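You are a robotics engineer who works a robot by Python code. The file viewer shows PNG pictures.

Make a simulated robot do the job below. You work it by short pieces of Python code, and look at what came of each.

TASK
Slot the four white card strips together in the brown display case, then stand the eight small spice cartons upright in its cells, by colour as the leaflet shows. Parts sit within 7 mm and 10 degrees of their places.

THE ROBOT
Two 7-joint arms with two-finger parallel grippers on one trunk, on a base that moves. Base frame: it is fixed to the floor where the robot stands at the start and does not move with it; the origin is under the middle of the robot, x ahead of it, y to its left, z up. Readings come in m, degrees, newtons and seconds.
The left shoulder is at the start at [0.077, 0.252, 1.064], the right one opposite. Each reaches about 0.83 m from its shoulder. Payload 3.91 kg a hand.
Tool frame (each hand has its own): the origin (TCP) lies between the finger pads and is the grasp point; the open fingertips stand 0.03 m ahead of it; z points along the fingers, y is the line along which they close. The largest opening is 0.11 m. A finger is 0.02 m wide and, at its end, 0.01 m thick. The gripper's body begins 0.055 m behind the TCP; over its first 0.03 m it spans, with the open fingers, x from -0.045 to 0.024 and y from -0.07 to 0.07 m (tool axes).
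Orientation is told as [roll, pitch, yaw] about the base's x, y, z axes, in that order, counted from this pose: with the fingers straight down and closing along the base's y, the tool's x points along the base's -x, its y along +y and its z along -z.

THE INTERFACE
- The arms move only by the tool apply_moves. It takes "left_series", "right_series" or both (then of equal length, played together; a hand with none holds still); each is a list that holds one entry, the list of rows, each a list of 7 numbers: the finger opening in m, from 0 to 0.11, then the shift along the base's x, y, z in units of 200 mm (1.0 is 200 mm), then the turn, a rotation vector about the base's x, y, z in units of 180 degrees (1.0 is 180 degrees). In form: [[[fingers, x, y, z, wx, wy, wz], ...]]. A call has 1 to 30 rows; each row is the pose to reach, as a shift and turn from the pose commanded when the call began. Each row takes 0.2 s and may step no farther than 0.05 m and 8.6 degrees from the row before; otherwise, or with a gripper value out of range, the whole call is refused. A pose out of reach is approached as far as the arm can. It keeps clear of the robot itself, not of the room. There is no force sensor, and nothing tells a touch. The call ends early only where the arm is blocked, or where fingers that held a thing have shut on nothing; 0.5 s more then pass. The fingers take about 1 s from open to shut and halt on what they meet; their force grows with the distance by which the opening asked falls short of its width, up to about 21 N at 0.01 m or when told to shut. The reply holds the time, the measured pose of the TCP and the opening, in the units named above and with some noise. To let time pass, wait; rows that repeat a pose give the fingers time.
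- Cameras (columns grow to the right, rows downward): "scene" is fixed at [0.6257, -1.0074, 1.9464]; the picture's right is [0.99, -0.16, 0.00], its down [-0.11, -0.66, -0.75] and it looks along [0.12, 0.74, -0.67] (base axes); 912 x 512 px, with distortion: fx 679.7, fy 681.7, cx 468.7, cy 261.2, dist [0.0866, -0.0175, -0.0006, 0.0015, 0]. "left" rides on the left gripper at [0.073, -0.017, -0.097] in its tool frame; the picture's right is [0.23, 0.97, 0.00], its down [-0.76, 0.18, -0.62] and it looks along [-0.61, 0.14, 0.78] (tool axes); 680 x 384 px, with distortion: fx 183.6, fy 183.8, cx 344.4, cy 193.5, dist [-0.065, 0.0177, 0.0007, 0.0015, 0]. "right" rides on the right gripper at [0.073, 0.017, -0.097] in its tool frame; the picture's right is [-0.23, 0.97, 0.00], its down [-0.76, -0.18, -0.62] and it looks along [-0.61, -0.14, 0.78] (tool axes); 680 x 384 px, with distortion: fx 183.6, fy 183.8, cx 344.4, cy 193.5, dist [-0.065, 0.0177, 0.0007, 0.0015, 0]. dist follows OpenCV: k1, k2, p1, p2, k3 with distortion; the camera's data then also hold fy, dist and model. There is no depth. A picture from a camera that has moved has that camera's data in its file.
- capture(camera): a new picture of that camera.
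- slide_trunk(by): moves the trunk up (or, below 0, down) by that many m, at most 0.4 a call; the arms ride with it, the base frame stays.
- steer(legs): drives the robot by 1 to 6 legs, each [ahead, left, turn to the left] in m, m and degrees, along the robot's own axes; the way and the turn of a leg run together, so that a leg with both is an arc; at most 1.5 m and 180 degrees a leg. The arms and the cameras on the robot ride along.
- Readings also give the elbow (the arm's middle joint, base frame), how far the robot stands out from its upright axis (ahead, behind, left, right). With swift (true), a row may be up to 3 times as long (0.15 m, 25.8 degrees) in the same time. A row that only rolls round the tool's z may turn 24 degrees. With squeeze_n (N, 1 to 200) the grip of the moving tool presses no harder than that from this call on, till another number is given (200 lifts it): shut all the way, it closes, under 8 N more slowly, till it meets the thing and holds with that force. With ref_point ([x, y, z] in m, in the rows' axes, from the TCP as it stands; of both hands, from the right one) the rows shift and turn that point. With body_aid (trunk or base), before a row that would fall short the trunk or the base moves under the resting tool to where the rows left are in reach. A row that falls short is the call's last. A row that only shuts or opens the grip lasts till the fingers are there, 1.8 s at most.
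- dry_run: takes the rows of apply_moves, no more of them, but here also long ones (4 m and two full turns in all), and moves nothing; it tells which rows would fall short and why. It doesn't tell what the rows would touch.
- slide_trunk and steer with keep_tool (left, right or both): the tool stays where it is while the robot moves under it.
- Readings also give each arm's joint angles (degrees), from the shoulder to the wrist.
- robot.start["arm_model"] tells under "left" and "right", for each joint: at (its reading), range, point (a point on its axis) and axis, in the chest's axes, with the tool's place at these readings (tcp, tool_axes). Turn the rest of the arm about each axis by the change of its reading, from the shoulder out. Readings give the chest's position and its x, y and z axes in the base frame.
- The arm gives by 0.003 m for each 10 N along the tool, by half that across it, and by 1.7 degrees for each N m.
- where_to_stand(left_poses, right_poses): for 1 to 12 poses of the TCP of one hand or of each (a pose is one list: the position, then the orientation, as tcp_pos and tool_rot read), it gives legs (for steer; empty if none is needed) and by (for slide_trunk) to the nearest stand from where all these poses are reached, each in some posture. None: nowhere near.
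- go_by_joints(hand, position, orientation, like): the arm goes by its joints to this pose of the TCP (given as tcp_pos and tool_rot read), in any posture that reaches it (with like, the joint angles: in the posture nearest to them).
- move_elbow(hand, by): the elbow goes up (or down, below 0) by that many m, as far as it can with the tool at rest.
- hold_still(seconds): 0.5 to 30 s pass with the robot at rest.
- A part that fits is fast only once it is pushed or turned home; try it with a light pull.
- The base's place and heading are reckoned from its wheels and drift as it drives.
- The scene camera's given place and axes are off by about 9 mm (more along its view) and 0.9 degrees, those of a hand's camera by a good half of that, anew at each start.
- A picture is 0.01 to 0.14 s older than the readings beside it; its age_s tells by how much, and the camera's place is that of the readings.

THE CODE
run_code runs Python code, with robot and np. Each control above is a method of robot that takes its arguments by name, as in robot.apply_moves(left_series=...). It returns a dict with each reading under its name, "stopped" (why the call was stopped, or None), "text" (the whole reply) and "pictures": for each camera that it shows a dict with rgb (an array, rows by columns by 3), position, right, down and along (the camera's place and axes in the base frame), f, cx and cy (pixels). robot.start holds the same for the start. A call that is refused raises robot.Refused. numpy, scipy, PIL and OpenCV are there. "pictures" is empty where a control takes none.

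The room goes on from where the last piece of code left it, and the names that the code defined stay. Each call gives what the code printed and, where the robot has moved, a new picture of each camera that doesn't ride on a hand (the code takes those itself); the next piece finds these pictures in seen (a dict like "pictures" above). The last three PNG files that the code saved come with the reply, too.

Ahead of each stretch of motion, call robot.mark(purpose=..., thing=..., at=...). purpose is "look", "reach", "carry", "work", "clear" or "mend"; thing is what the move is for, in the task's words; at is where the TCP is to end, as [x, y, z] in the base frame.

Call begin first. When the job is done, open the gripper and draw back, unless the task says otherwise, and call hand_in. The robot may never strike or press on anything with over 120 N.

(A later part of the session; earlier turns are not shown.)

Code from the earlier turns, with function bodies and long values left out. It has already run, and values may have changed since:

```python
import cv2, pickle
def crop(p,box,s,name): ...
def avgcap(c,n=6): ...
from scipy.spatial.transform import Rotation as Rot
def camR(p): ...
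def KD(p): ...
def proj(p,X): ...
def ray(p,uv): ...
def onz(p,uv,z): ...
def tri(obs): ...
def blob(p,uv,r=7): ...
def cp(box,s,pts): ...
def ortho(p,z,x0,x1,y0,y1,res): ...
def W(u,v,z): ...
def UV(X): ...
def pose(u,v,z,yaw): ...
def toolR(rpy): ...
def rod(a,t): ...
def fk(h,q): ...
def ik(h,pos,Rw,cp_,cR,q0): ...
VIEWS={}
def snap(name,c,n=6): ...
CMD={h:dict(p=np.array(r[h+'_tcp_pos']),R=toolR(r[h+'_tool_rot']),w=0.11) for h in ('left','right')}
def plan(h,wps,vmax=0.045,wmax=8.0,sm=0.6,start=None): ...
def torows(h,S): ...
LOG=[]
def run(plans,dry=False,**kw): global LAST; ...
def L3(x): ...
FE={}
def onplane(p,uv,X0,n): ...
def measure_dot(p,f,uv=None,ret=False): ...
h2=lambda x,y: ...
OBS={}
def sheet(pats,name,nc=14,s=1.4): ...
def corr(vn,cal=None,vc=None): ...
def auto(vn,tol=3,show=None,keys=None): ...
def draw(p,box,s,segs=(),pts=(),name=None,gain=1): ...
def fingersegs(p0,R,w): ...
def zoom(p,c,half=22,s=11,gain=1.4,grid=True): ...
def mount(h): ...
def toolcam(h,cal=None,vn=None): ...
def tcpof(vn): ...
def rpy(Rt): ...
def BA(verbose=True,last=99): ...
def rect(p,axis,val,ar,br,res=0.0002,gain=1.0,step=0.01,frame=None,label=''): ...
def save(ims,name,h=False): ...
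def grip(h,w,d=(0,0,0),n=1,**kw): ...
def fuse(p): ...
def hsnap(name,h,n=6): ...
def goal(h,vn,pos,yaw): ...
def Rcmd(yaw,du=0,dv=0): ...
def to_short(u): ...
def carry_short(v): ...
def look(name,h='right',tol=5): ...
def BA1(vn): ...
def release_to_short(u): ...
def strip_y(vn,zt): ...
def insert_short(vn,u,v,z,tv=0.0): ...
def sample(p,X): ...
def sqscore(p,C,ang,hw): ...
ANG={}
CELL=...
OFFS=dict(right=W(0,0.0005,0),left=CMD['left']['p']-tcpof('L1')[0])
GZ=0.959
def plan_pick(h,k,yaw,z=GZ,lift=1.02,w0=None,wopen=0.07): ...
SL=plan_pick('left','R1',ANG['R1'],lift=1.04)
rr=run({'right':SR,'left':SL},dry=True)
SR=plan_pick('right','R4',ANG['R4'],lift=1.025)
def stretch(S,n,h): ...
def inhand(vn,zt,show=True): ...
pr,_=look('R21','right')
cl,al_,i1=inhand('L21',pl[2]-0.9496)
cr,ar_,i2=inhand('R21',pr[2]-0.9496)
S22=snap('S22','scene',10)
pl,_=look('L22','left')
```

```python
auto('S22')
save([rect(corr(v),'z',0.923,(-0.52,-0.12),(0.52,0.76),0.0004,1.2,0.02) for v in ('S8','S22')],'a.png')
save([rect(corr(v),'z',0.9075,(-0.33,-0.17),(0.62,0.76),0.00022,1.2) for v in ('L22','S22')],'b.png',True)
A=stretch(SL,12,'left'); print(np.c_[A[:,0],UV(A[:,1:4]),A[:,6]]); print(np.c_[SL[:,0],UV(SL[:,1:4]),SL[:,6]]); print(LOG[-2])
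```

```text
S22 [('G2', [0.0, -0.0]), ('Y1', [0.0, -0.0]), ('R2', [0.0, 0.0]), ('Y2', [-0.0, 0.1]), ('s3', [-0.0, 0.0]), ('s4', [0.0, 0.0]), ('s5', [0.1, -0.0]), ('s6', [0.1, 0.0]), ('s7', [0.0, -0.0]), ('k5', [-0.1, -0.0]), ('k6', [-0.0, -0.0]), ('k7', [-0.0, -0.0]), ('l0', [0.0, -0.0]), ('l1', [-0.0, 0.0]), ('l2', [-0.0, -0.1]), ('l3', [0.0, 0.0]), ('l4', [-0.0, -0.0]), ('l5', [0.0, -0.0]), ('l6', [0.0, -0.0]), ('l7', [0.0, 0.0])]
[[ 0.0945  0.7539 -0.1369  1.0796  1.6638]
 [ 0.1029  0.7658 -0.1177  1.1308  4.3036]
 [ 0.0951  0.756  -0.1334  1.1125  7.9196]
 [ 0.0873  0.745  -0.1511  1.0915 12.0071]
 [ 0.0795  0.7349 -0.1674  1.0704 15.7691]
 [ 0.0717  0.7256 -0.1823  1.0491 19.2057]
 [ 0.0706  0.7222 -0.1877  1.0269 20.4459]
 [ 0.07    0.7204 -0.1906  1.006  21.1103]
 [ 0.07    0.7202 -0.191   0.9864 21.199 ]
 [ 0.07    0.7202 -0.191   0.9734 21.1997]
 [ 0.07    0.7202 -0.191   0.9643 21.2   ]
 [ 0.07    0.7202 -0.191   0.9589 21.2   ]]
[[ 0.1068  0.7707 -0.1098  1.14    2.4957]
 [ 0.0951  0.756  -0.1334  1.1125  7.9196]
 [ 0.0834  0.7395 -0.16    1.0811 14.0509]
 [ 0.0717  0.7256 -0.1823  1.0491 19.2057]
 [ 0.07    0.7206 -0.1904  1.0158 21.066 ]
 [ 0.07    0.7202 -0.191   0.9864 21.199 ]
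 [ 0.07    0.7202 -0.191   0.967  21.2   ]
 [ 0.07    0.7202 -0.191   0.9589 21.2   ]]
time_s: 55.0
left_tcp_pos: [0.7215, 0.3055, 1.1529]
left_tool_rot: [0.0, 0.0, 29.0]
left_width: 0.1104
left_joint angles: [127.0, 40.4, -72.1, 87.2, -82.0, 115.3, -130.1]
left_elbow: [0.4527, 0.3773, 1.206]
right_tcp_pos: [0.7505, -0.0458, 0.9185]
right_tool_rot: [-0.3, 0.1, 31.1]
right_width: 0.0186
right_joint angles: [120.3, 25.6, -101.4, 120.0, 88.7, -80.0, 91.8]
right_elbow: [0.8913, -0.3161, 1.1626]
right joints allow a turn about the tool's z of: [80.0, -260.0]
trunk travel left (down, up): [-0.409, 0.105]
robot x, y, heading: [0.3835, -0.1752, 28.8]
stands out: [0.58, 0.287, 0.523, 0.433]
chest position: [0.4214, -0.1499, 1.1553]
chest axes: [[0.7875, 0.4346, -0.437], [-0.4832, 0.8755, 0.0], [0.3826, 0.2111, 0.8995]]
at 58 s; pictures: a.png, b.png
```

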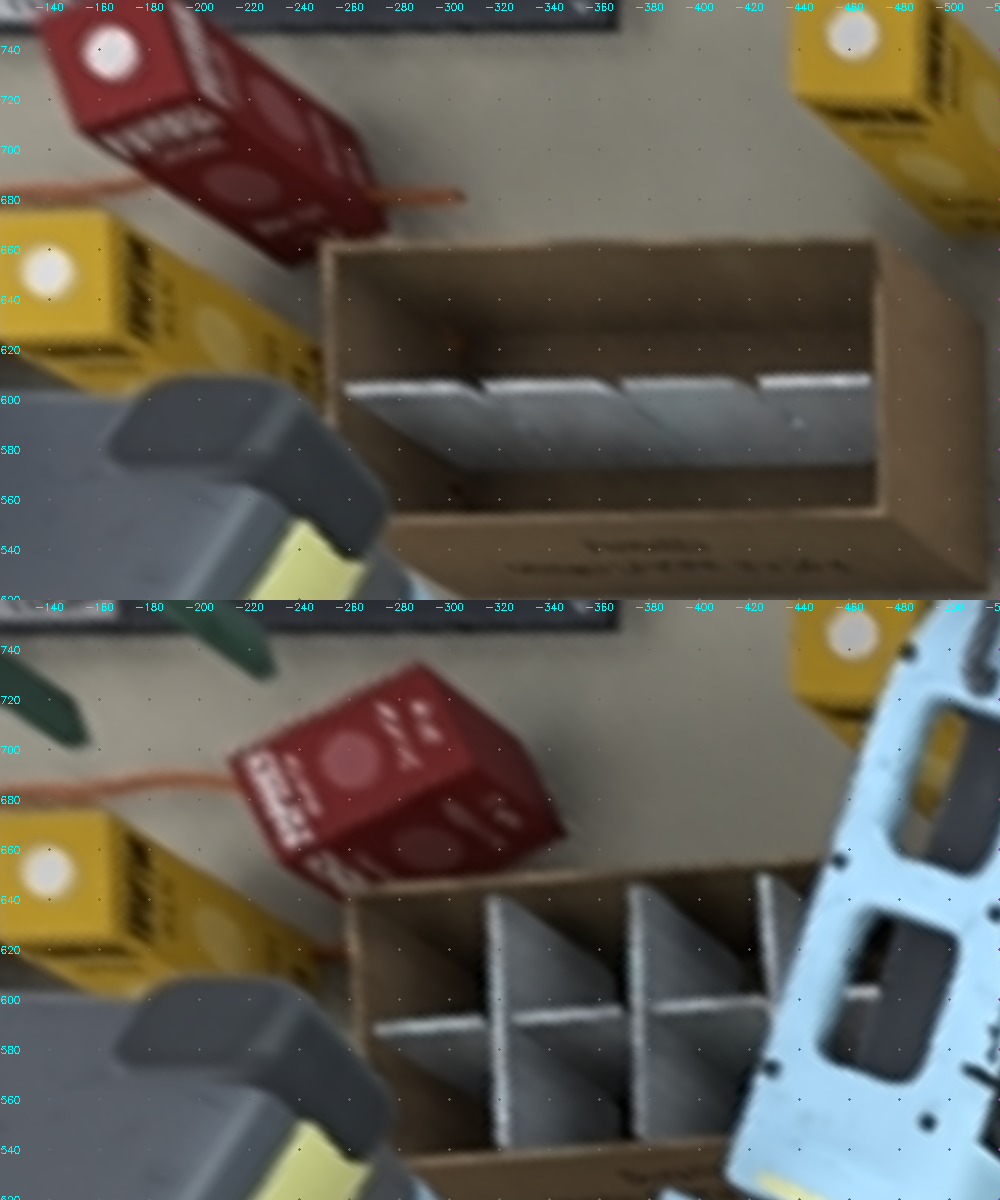

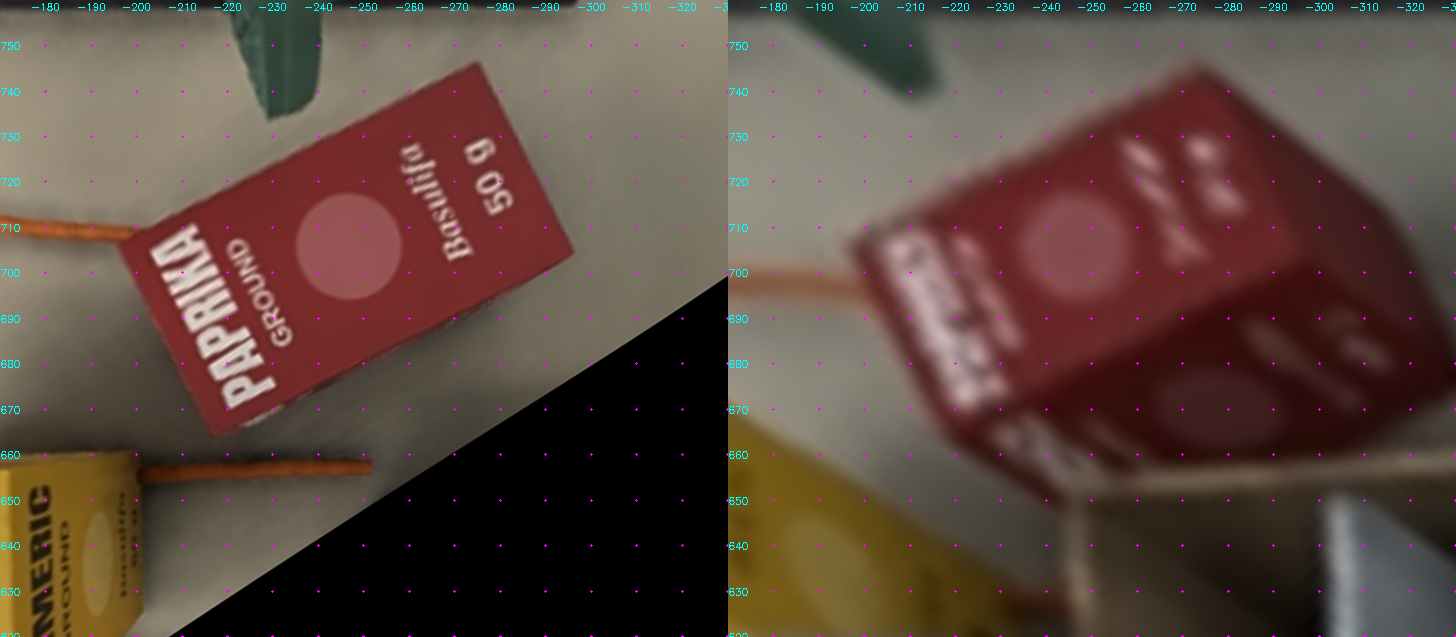

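```python
CASE=np.array([0.5948,-0.3730,4.1])
def cpt(a,b,z,cs=None):
    cs=CASE if cs is None else cs; t=np.radians(cs[2]); a=np.asarray(a,float); b=np.asarray(b,float)
    return np.moveaxis(W(cs[0]+a*np.cos(t)-b*np.sin(t),cs[1]+a*np.sin(t)+b*np.cos(t),z+0*(a+b)),0,-1)
def cellab(n): return (0.0276 if n[0]=='B' else -0.0276),0.0825-0.055*(int(n[1])-1)
def plan_carry(h,cell,yaw,zg,dx=0.0,hov=0.076,lift=0.118):
    c=CMD[h]['p'].copy(); R=toolR([0,0,yaw]); g=cpt(*cellab(cell),zg)-R[:,0]*dx+OFFS[h]
    return plan(h,[dict(p=c+[0,0,0.02],v=0.02),dict(p=np.r_[c[:2],zg+lift],v=0.04),dict(p=g+[0,0,lift+0.004],R=R),dict(p=g+[0,0,hov],v=0.022)]),g
r=grip('right',0.0,n=2); print(r['right_width']); assert 0.043<r['right_width']<0.05
FE['R4']['gone']=True
pr,_=look('R23','right'); ZT=dict(right=pr[2]-0.9496); cr,ar_,i1=inhand('R23',ZT['right'])
SR,g=plan_carry('right','B4',30.2+CASE[2],pr[2],cr[0])
c=CMD['left']['p'].copy(); gy=FE['Y1']['X']
SL=plan('left',[dict(p=np.r_[c[:2],1.02],w=0.08,v=0.03),dict(p=np.r_[gy[:2],1.02],yaw=ANG['Y1']+90),dict(p=np.r_[gy[:2],0.998],v=0.02)])
rr=run({'right':SR,'left':SL},dry=True); assert 'every row' in rr['text']
robot.mark(purpose='carry',thing='red spice carton (left hand goes to the yellow one)',at=L3(g+[0,0,0.003]))
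r=run({'right':SR,'left':stretch(SL,len(SR),'left')})
from scipy.optimize import minimize
def lines(kind):
    if kind=='strip': return [((0,b0),(0,b0+0.04)) for b0 in (-0.1025,-0.0475,0.0075,0.0625)]+[((-0.046,b),(0.046,b)) for b in(-0.055,0,0.055)],0.9222
    return [((s*0.0551,-0.106),(s*0.0551,0.106)) for s in(-1,1)]+[((-0.051,s*0.1101),(0.051,s*0.1101)) for s in(-1,1)],0.9232
def fitcase(vn,kind,c0):
    p=corr(vn); Ls,z=lines(kind); P=[];N=[]
    for a,b in Ls:
        a=np.array(a);b=np.array(b); n=int(np.linalg.norm(b-a)/0.002); P.append(np.linspace(a,b,n)); d=(b-a)/np.linalg.norm(b-a); N.append(np.tile([-d[1],d[0]],(n,1)))
    P=np.vstack(P);N=np.vstack(N); offs=np.array([-0.003,-0.0021,-0.0008,0.0008,0.0021,0.003]); Q=P[None]+offs[:,None,None]*N[None]
    def sc(x):
        I=np.log(sample(p,cpt(Q[...,0],Q[...,1],z+x[3]*0.001,c0+x[:3]*[.001,.001,1])).mean(-1)+8); m=(I[2]+I[3])/2; l=m-(I[0]+I[1])/2; r_=m-(I[4]+I[5])/2
        return -np.sum(np.sqrt(np.clip(l,0,None)*np.clip(r_,0,None)))+0.3*x[3]**2
    best=min(((sc(np.array([a,b,t,0.])),a,b,t) for a in np.arange(-4,4.1,1) for b in np.arange(-4,4.1,1) for t in(-1,0,1)))
    s=minimize(sc,np.r_[best[1:],0.],method='Nelder-Mead',options=dict(initial_simplex=np.r_[best[1:],0.]+np.vstack([np.zeros(4),np.eye(4)*0.5]),xatol=0.02,fatol=1e-3))
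    c=c0+s.x[:3]*[.001,.001,1]; print('  ',kind,c,'dz %.1f score %.1f'%(s.x[3],-s.fun)); return c
def hover(vn,h,cell):
    global CASE
    p,R=look(vn,h); c,a,im1=inhand(vn,ZT[h])
    cs=fitcase(vn,'strip',CASE); cw=fitcase(vn,'rim',CASE); CASE=(cs+cw)/2
    ca,cb=cellab(cell); t=np.radians(CASE[2]); eu=W(np.cos(t),np.sin(t),0); ev=W(-np.sin(t),np.cos(t),0)
    Ps=cpt(ca,cb,0.923,cs); d=cpt(ca,cb,0.923,cw)-Ps; T=Ps+eu*(d@eu)/2+(ev*(d@ev)/2 if cell[1] in '14' else 0)
    bot=p+R@(c+[0,0,0.0896]); print('  cell',UV(T),'carton bottom',UV(bot),'diff mm',(UV(T-bot)*1000).round(1))
    u,v,_=UV(cpt(0,0,0)); ar=(v-0.125,v+0.125); br=(u-0.075,u+0.075); res=0.0002
    im=rect(corr(vn),'z',0.9226,ar,br,res,1.25).copy()
    px=lambda X:np.round(np.c_[(ar[1]-UV(X)[:,1])/res-1,(br[1]-UV(X)[:,0])/res-1]*16).astype(np.int32)
    sq=np.array([(1,1),(1,-1),(-1,-1),(-1,1)])
    for n in CELL:
        a_,b_=cellab(n); cv2.polylines(im,[px(cpt(a_+sq[:,0]*0.026,b_+sq[:,1]*0.026,0.923))],True,(0,255,255),1,cv2.LINE_AA,4)
    cv2.polylines(im,[px(bot+sq@R[:,:2].T*0.0239)],True,(0,255,0),1,cv2.LINE_AA,4)
    save([im],'b.png'); save([im1],'a.png')
    HOV.update(vn=vn,h=h,T=T,c=c,cell=cell)
HOV={}
hover('R24','right','B4')
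pl,_=look('L24','left'); draw(VIEWS['L24'],(0,0,680,384),2,name='c.png',gain=1.2)
```

```text
right 2 rows t 59.2 stopped None uvz [ 0.8791 -0.5697  0.958 ] err mm [-0.1 -1.  -1. ] rot [-0.1, 0.2, 69.5] w 0.0464 q [118.5, 25.8, -95.1, 62.2, 93.8, -87.8, -4.4]
0.0464
R23 [('s5', [-1.2, 0.3]), ('s6', [-2.2, 0.4]), ('s7', [-4.1, 0.6]), ('k4', [0.8, -0.1]), ('k5', [0.7, -0.2]), ('k6', [0.5, -0.1]), ('k7', [0.5, -0.2])]
  fit rms px 0.06472837444954206 [ 0.3  0.7 -0.7  0.6  0.8 -0.5]
R23 true [ 0.8793 -0.5692  0.957 ] yaw 69.53 tilt uv [-0.12  0.14] true-cmd [ 0.  -0.4 -2. ]
R23 dot in tool mm [0.2 0.1 7.4] radii [9.51 9.73] angle -0.6 hw 24.6
14 rows: every row is in reach
right 14 rows t 62.5 stopped None uvz [ 0.6282 -0.4541  1.0321] err mm [-0.2 -1.3 -0.9] rot [0.2, 0.0, 34.3] w 0.0464 q [132.2, 33.4, -93.1, 121.8, 104.6, -87.7, 82.3]
left 14 rows t 62.5 stopped None uvz [ 0.635  -0.1661  0.9971] err mm [ 0.4  0.5 -0.9] rot [0.1, -0.1, 121.7] w 0.0797 q [127.1, 48.2, -94.1, 128.1, -81.6, 88.9, -7.7]
R24 [('Y1', [-4.1, 1.5]), ('R2', [0.3, 0.6]), ('R3', [-0.1, 0.3]), ('k2', [-2.3, 0.1]), ('k3', [-1.8, 0.1]), ('k4', [-1.3, 0.0]), ('k5', [-1.2, 0.0])]
  fit rms px 0.045770459831528776 [-1.  -0.2  0.6  1.1  0.5  0.8]
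R24 true [ 0.6277 -0.4538  1.032 ] yaw 34.32 tilt uv [0.27 0.02] true-cmd [-0.7 -1.  -1.1]
R24 dot in tool mm [0.1 0.  7.4] radii [9.53 9.72] angle -0.6 hw 24.2
   strip [ 0.5966 -0.3742  4.4157] dz 0.4 score 129.7
   rim [ 0.5964 -0.3742  4.2635] dz -0.1 score 44.3
  cell [ 0.6303 -0.4544  0.923 ] carton bottom [ 0.6276 -0.4533  0.9349] diff mm [  2.6  -1.1 -11.9]
L24 [('Y1', [0.1, 0.2]), ('k3', [-0.1, 0.0]), ('k4', [-0.0, 0.2]), ('k5', [0.2, 0.3])]
  fit rms px 0.07602083667327651 [ 0.1 -0.   0.  -0.5 -0.1  0.1]
L24 true [ 0.6354 -0.1662  0.9976] yaw 121.74 tilt uv [0.05 0.04] true-cmd [ 0.7  0.4 -0.4]
at 62 s; pictures: scene, b.png, a.png, c.png
```

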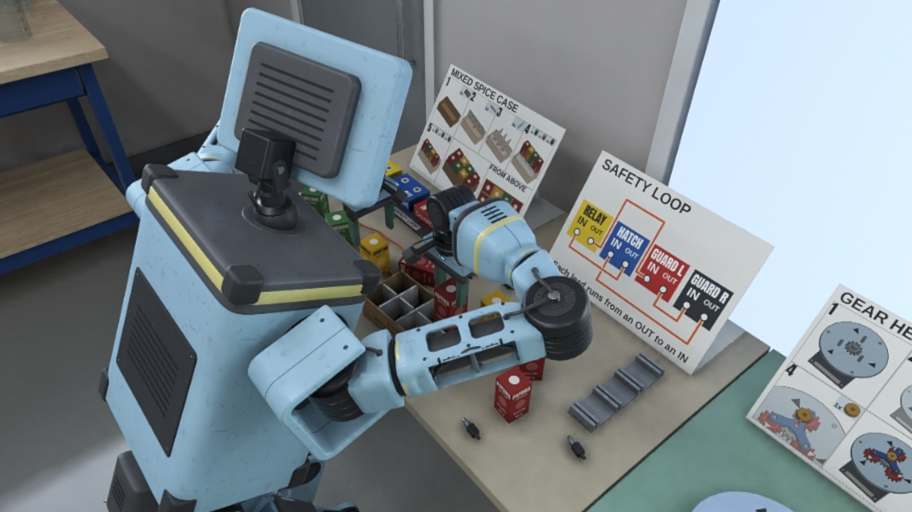

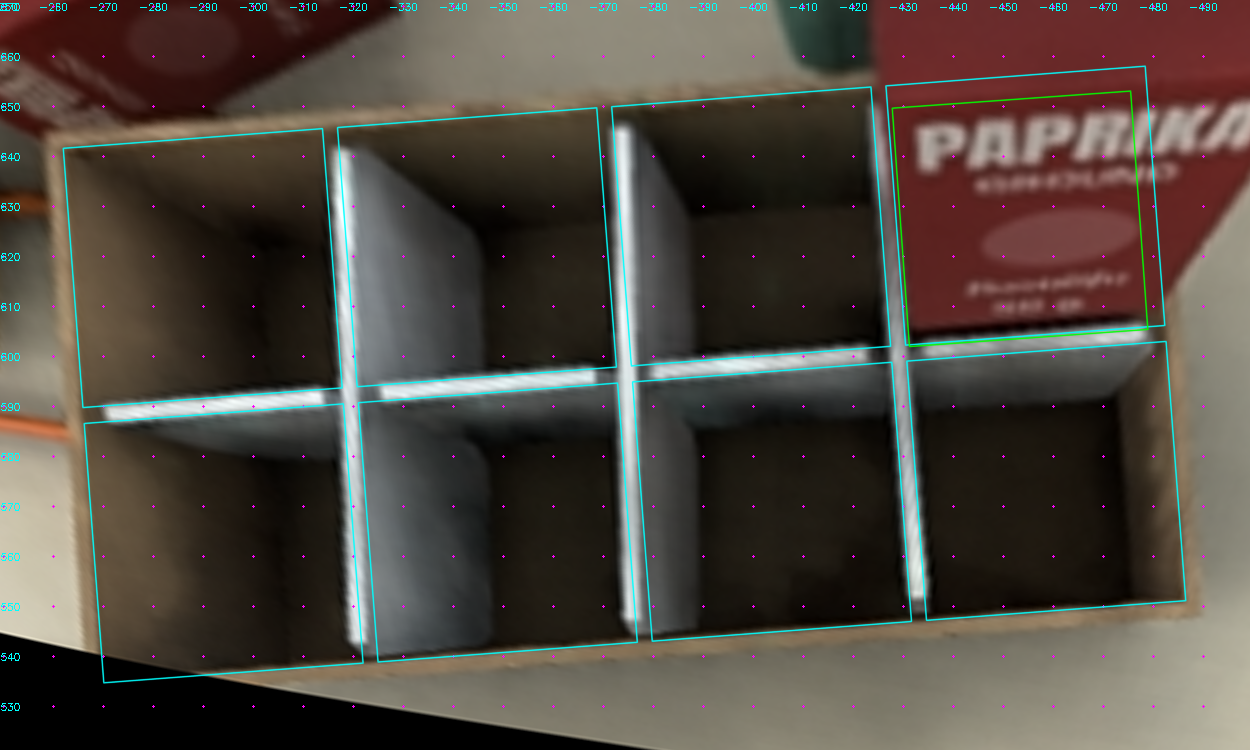

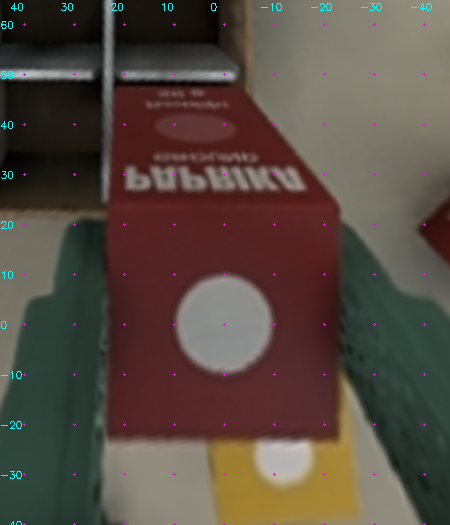

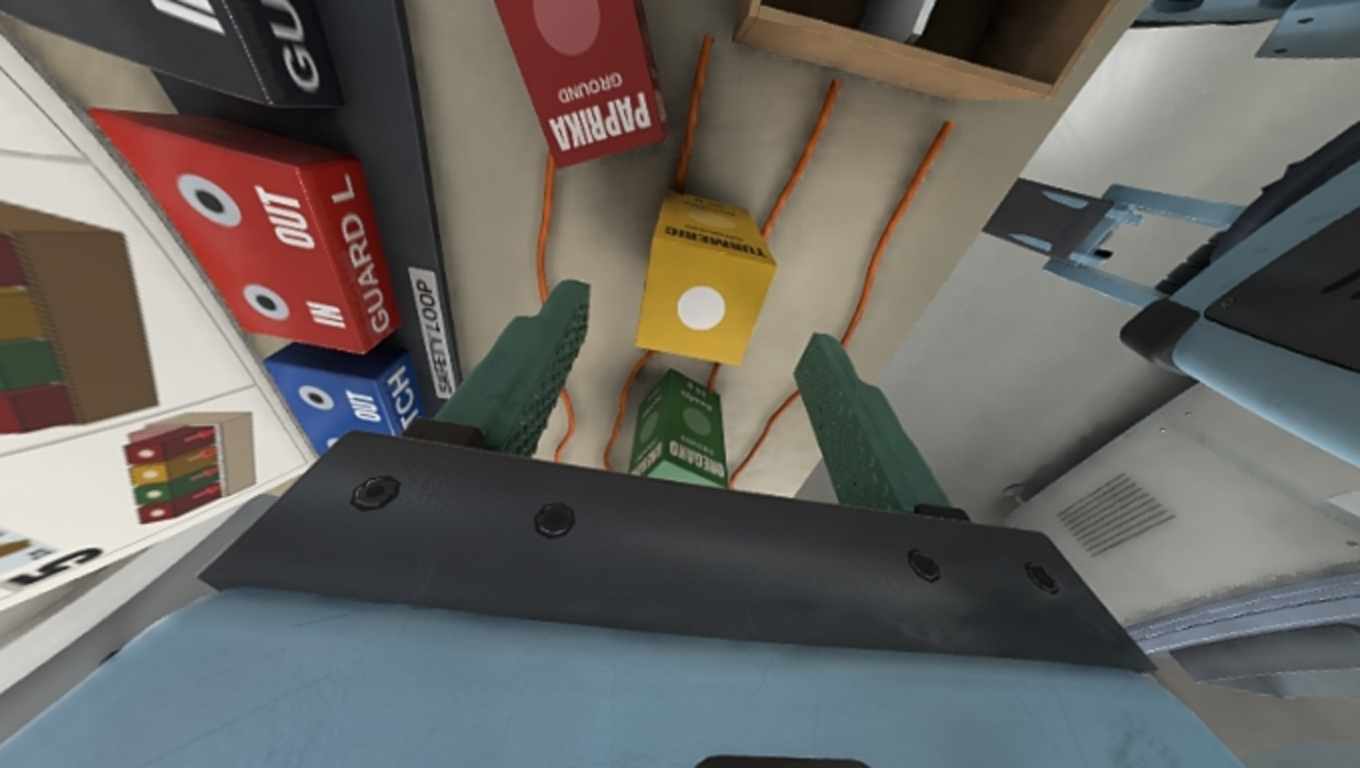

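```python
def plan_lower(zend=None,bias=(0,0),fix_tilt=0.5):
    vn,h,T,c=HOV['vn'],HOV['h'],HOV['T'],HOV['c']; p,R=tcpof(vn); y=rpy(R)[2]; yaw=30.2+CASE[2]; yaw+=90*round((y-yaw)/90)
    z=0.9496+ZT[h]+0.003 if zend is None else zend
    tgt=np.r_[(T+W(*bias,0)-toolR([0,0,yaw])@np.r_[c[:2],0])[:2],z]
    gp,gR=goal(h,vn,tgt,yaw); gR=Rot.from_rotvec(Rot.from_matrix(gR@CMD[h]['R'].T).as_rotvec()*[fix_tilt,fix_tilt,1]).as_matrix()@CMD[h]['R']
    z0=CMD[h]['p'][2]
    return plan(h,[dict(p=np.r_[gp[:2],z0-0.004],R=gR,v=0.006),dict(p=np.r_[gp[:2],z0-0.018],v=0.007),dict(p=gp+[0,0,0.006],v=0.018),dict(p=gp,v=0.005)]),tgt
SR,tgt=plan_lower()
OFFS['left']=W(0,0,0.0004)
SL=plan('left',[dict(p=np.r_[(gy+W(-0.0005,0,0))[:2],GZ],v=0.01)])
robot.mark(purpose='carry',thing='red spice carton into the back right cell',at=L3(tgt))
r=run({'right':SR,'left':stretch(SL,len(SR),'left')})
pr,_=look('R25','right'); cr,ar_,i2=inhand('R25',ZT['right'])
pl,_=look('L25','left'); cl,al_,i1=inhand('L25',pl[2]-0.9496)
save([i1,i2],'a.png',True)
def caseview(vn,name='b.png',z=0.9226):
    u,v,_=UV(cpt(0,0,0)); save([rect(corr(vn),'z',z,(v-0.125,v+0.125),(u-0.075,u+0.075),0.00022,1.25)],name)
caseview('R25'); print(UV(tgt))
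```

```text
right 9 rows t 64.8 stopped None uvz [ 0.6326 -0.4553  0.9619] err mm [ 1.6 -1.9  0.8] rot [0.0, 0.0, 34.4] w 0.0464 q [125.8, 33.0, -99.3, 122.8, 94.8, -82.3, 83.3]
left 9 rows t 64.8 stopped None uvz [ 0.6342 -0.1654  0.958 ] err mm [ 0.   1.2 -1. ] rot [0.1, -0.2, 121.6] w 0.0797 q [122.6, 48.4, -96.9, 129.0, -87.8, 85.9, -7.0]
R25 [('R2', [-0.1, -0.7]), ('k3', [-0.7, -0.7]), ('k4', [-0.4, -0.7]), ('k5', [-0.6, -0.6])]
  fit rms px 0.07243457959855949 [ 0.2  0.3  0.4  0.6 -0.7 -0.2]
R25 true [ 0.6328 -0.4555  0.9619] yaw 34.35 tilt uv [ 0.03 -0.01] true-cmd [ 1.8 -2.1  0.8]
R25 dot in tool mm [ 0.7 -0.   7.4] radii [ 9.56 10.3 ] angle 0.4 hw 25.0
L25 [('Y1', [-0.4, 0.7]), ('k3', [-1.3, 0.4]), ('k4', [-1.5, 0.4]), ('k5', [-1.9, 0.1])]
  fit rms px 0.08878442816852887 [ 0.  -0.1 -0.3 -2.  -0.3  1.6]
L25 true [ 0.6343 -0.1659  0.9581] yaw 121.71 tilt uv [0.11 0.12] true-cmd [ 0.1  0.6 -0.9]
L25 dot in tool mm [ 0.7 -0.4  8.5] radii [9.66 9.72] angle -0.2 hw 24.2
[ 0.6303 -0.4544  0.96  ]
at 65 s; pictures: scene, a.png, b.png
```

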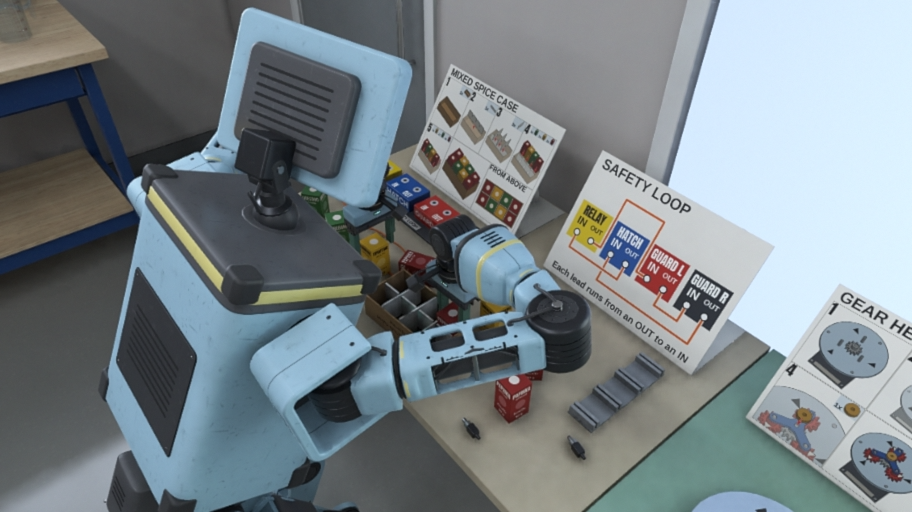

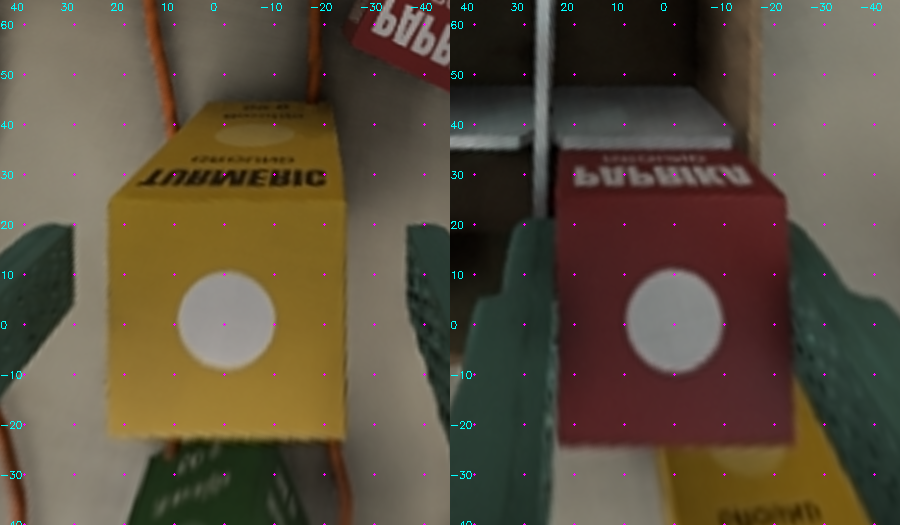

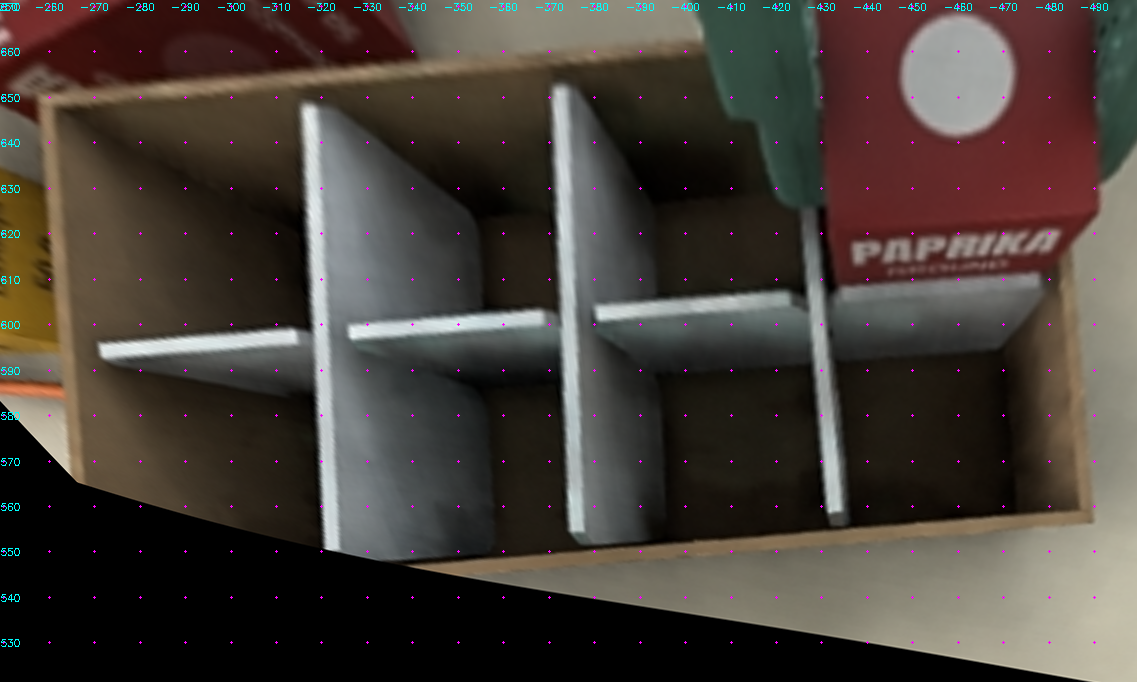

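```python
def still(h,w,d=(0,0,0),n=1): return np.array([np.r_[w,CMD[h]['p']+W(*d),0,0,0]]*n)
robot.mark(purpose='clear',thing='red spice carton (left hand grips the yellow one)',at=L3(CMD['right']['p']+[0,0,0.06]))
r=run({'right':still('right',0.064,n=2),'left':still('left',0.0,n=2)})
FE['Y1']['gone']=True
pr,_=look('R26','right'); cr,ar_,i2=inhand('R26',pr[2]-0.9526)
pl,_=look('L26','left'); ZT['left']=pl[2]-0.9496; cl,al_,i1=inhand('L26',ZT['left'])
save([i1,i2],'a.png',True)
c0=CASE+[0.006,0,0.5]; cs=fitcase('R26','strip',c0); cw=fitcase('R26','rim',c0); CASE=(cs+cw)/2
caseview('R26')
```

```text
right 2 rows t 65.7 stopped None uvz [ 0.6318 -0.454   0.9619] err mm [ 0.8 -0.6  0.8] rot [-0.1, -0.1, 34.3] w 0.0647 q [125.7, 32.9, -99.4, 122.8, 94.6, -82.3, 83.4]
left 2 rows t 65.7 stopped None uvz [ 0.6341 -0.1654  0.958 ] err mm [-0.1  1.2 -1. ] rot [0.1, -0.2, 121.6] w 0.0462 q [122.6, 48.3, -96.9, 129.0, -87.7, 85.9, -7.0]
R26 [('R2', [-1.4, 0.3]), ('k3', [0.9, 0.1]), ('k4', [0.8, 0.0]), ('k5', [0.6, 0.1])]
  fit rms px 0.0596970886301385 [ 0.4  0.1 -0.7  0.7  0.4 -0.3]
R26 true [ 0.6326 -0.4545  0.9611] yaw 34.28 tilt uv [-0.07 -0.08] true-cmd [ 1.6 -1.1  0. ]
R26 dot in tool mm [-7.8 -0.3  8.5] radii [ 9.23 10.01] angle 0.2 hw 23.8
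L26 [('k3', [-0.5, 0.2]), ('k4', [-0.3, 0.3]), ('k5', [0.3, 0.5])]
  fit rms px 0.09199367411721072 [ 0.  -0.5  0.2 -1.4 -0.9  1.2]
L26 true [ 0.6341 -0.1663  0.9586] yaw 121.69 tilt uv [0.12 0.08] true-cmd [-0.1  0.3 -0.4]
L26 dot in tool mm [0.4 0.2 9. ] radii [9.5  9.72] angle -0.6 hw 24.4
   strip [ 0.6048 -0.3727  4.4805] dz -0.8 score 136.8
   rim [ 0.6041 -0.373   4.9314] dz -0.4 score 53.7
at 66 s; pictures: scene, a.png, b.png
```

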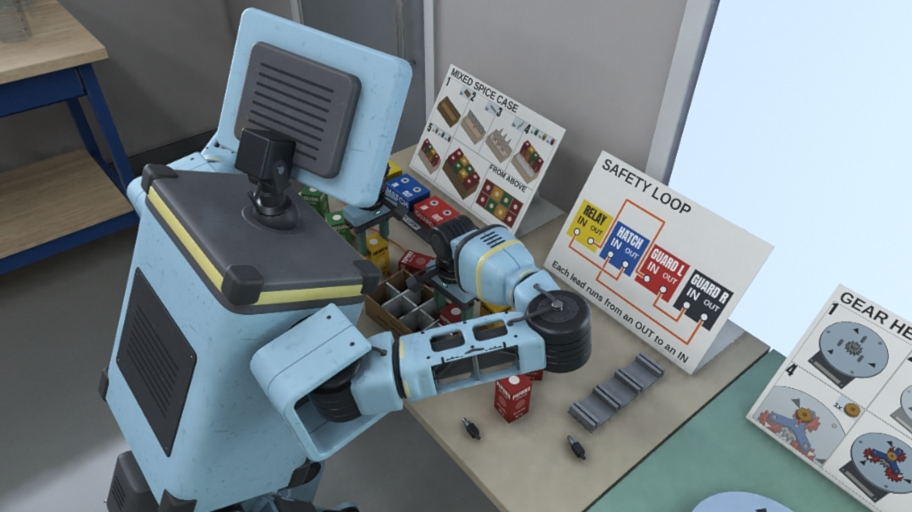

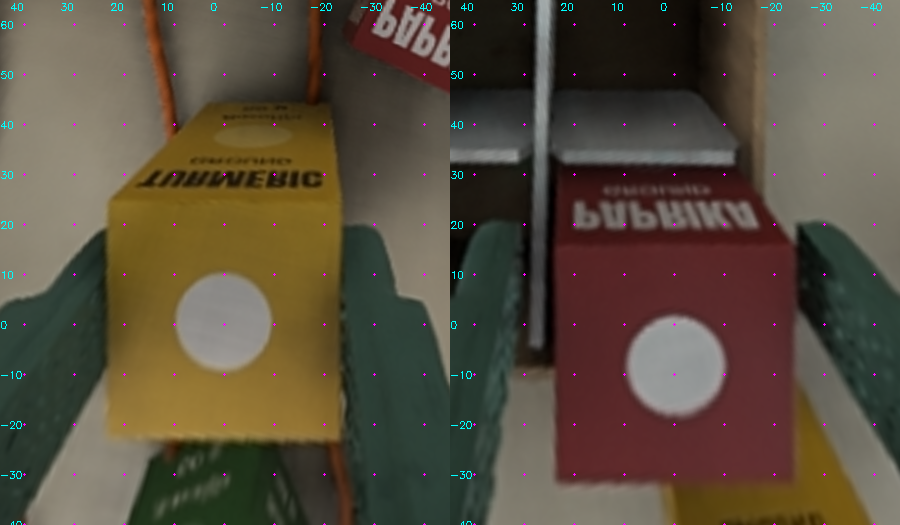

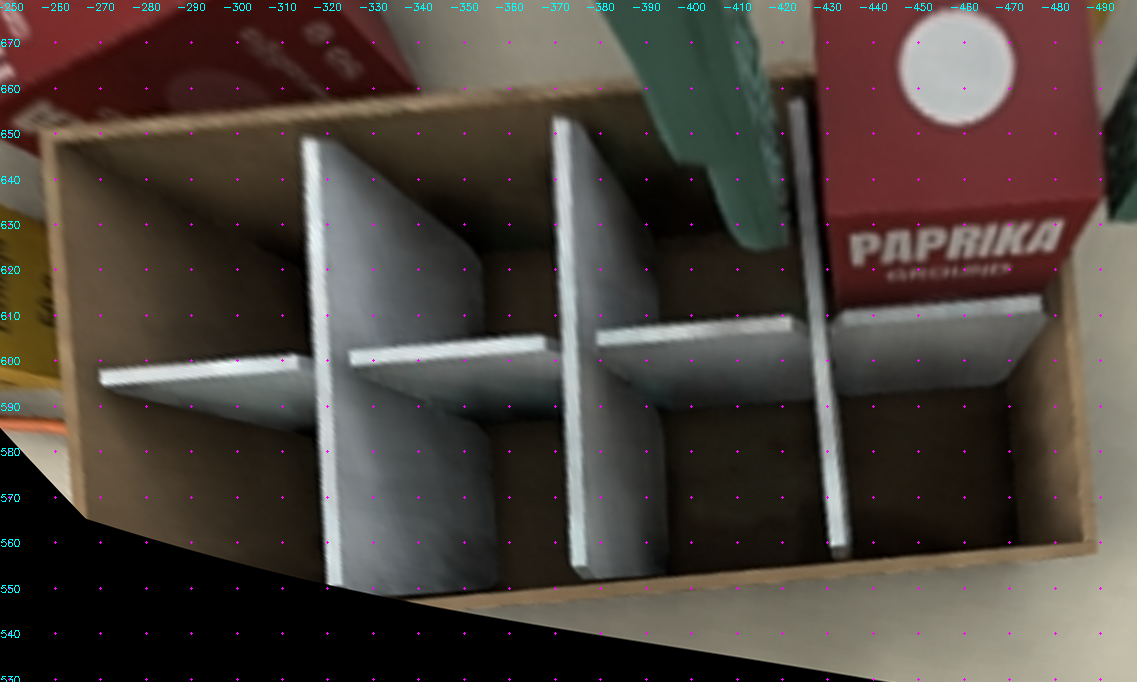

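```python
def plan_carry(h,cell,yaw,zg,dx=0.0,hov=0.0705,lift=0.118):
    c=CMD[h]['p'].copy(); R=toolR([0,0,yaw]); g=cpt(*cellab(cell),zg)-R[:,0]*dx+OFFS[h]
    return plan(h,[dict(p=c+[0,0,0.02],v=0.02),dict(p=np.r_[c[:2],zg+lift+0.005],v=0.04),dict(p=g+[0,0,lift+0.012],R=R),dict(p=g+[0,0,hov+0.01],v=0.02),dict(p=g+[0,0,hov],v=0.008)]),g
def plan_pick(h,k,yaw,z=GZ,lift=1.025,wopen=0.08):
    c=CMD[h]['p'].copy(); g=np.r_[FE[k]['X'][:2],z]+OFFS[h]; wps=[]
    if c[2]<lift: wps+=[dict(p=np.r_[c[:2],min(c[2]+0.035,lift-0.005)],v=0.025),dict(p=np.r_[c[:2],lift],v=0.04)]
    wps+=[dict(p=np.r_[g[:2],lift+0.005],yaw=yaw,w=wopen),dict(p=g+[0,0,0.035],v=0.025),dict(p=g,v=0.014)]
    return plan(h,wps)
OFFS=dict(right=W(-0.0003,0.0007,0.0003),left=W(-0.0001,-0.0002,0.0006))
SL,g=plan_carry('left','B2',120.2+CASE[2],pl[2],cl[0]); SR=plan_pick('right','R3',ANG['R3']+90)
print(UV(SL[:,1:4]),len(SR))
rr=run({'right':SR,'left':SL},dry=True); assert 'every row' in rr['text']
robot.mark(purpose='carry',thing='yellow spice carton (right hand goes to a red one)',at=L3(g+[0,0,0.003]))
r=run({'right':SR,'left':SL})
pr,_=look('R27','right'); cr,ar_,i2=inhand('R27',pr[2]-0.9496)
hover('L27','left','B2'); draw(VIEWS['L27'],(0,0,680,384),2,name='c.png',gain=1.2)
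```

```text
[[ 0.6342 -0.1666  0.9674]
 [ 0.6342 -0.1666  0.991 ]
 [ 0.6342 -0.1667  1.027 ]
 [ 0.6341 -0.1708  1.0624]
 [ 0.6334 -0.1951  1.0807]
 [ 0.6324 -0.2366  1.0846]
 [ 0.6312 -0.2802  1.0864]
 [ 0.6302 -0.3202  1.0865]
 [ 0.6297 -0.3404  1.0769]
 [ 0.6296 -0.343   1.0589]
 [ 0.6296 -0.343   1.0423]
 [ 0.6296 -0.343   1.0329]
 [ 0.6296 -0.343   1.0297]] 14
14 rows: every row is in reach
right 14 rows t 69.0 stopped None uvz [ 0.7082 -0.6072  0.9599] err mm [0.1 0.5 0.6] rot [-0.1, -0.2, 81.8] w 0.0804 q [121.4, 53.4, -96.0, 112.2, 92.2, -87.1, 5.7]
left 14 rows t 69.0 stopped None uvz [ 0.6296 -0.3427  1.0304] err mm [-0.   0.3  0.7] rot [0.3, 0.0, 124.9] w 0.0462 q [132.0, 16.1, -93.1, 110.8, -74.7, 85.9, 9.6]
R27 [('R3', [1.1, -0.3]), ('s5', [0.6, -0.4]), ('s6', [0.8, -0.3]), ('s7', [1.0, -0.3])]
  fit rms px 0.050187688652470856 [ 0.7 -0.2  0.1  0.4 -0.5 -0.1]
R27 true [ 0.709  -0.6079  0.9594] yaw 81.72 tilt uv [ 0.09 -0.24] true-cmd [ 0.9 -0.3  0.1]
R27 dot in tool mm [0.7 0.3 9.8] radii [9.62 9.67] angle 0.6 hw 24.0
L27 [('k5', [0.6, 0.2]), ('k6', [0.8, 0.4]), ('k7', [1.0, 0.5]), ('l0', [1.9, 0.4]), ('l1', [2.4, 0.6]), ('l4', [1.2, 0.3]), ('l5', [1.4, 0.5]), ('l6', [1.9, 0.7]), ('l7', [2.3, 1.0])]
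  fit rms px 0.057389434169102145 [ 0.4 -0.2  0.2  0.3 -0.5 -1.3]
L27 true [ 0.6306 -0.3433  1.031 ] yaw 124.92 tilt uv [-0.04  0.27] true-cmd [ 1.  -0.3  1.3]
L27 dot in tool mm [0.4 0.2 9. ] radii [9.52 9.7 ] angle -1.0 hw 24.6
   strip [ 0.6043 -0.3731  4.6658] dz 1.1 score 77.1
   rim [ 0.6027 -0.3685  5.229 ] dz 0.7 score 12.7
  cell [ 0.6289 -0.3435  0.923 ] carton bottom [ 0.63   -0.3438  0.9324] diff mm [-1.1  0.3 -9.4]
at 69 s; pictures: scene, b.png, a.png, c.png
```

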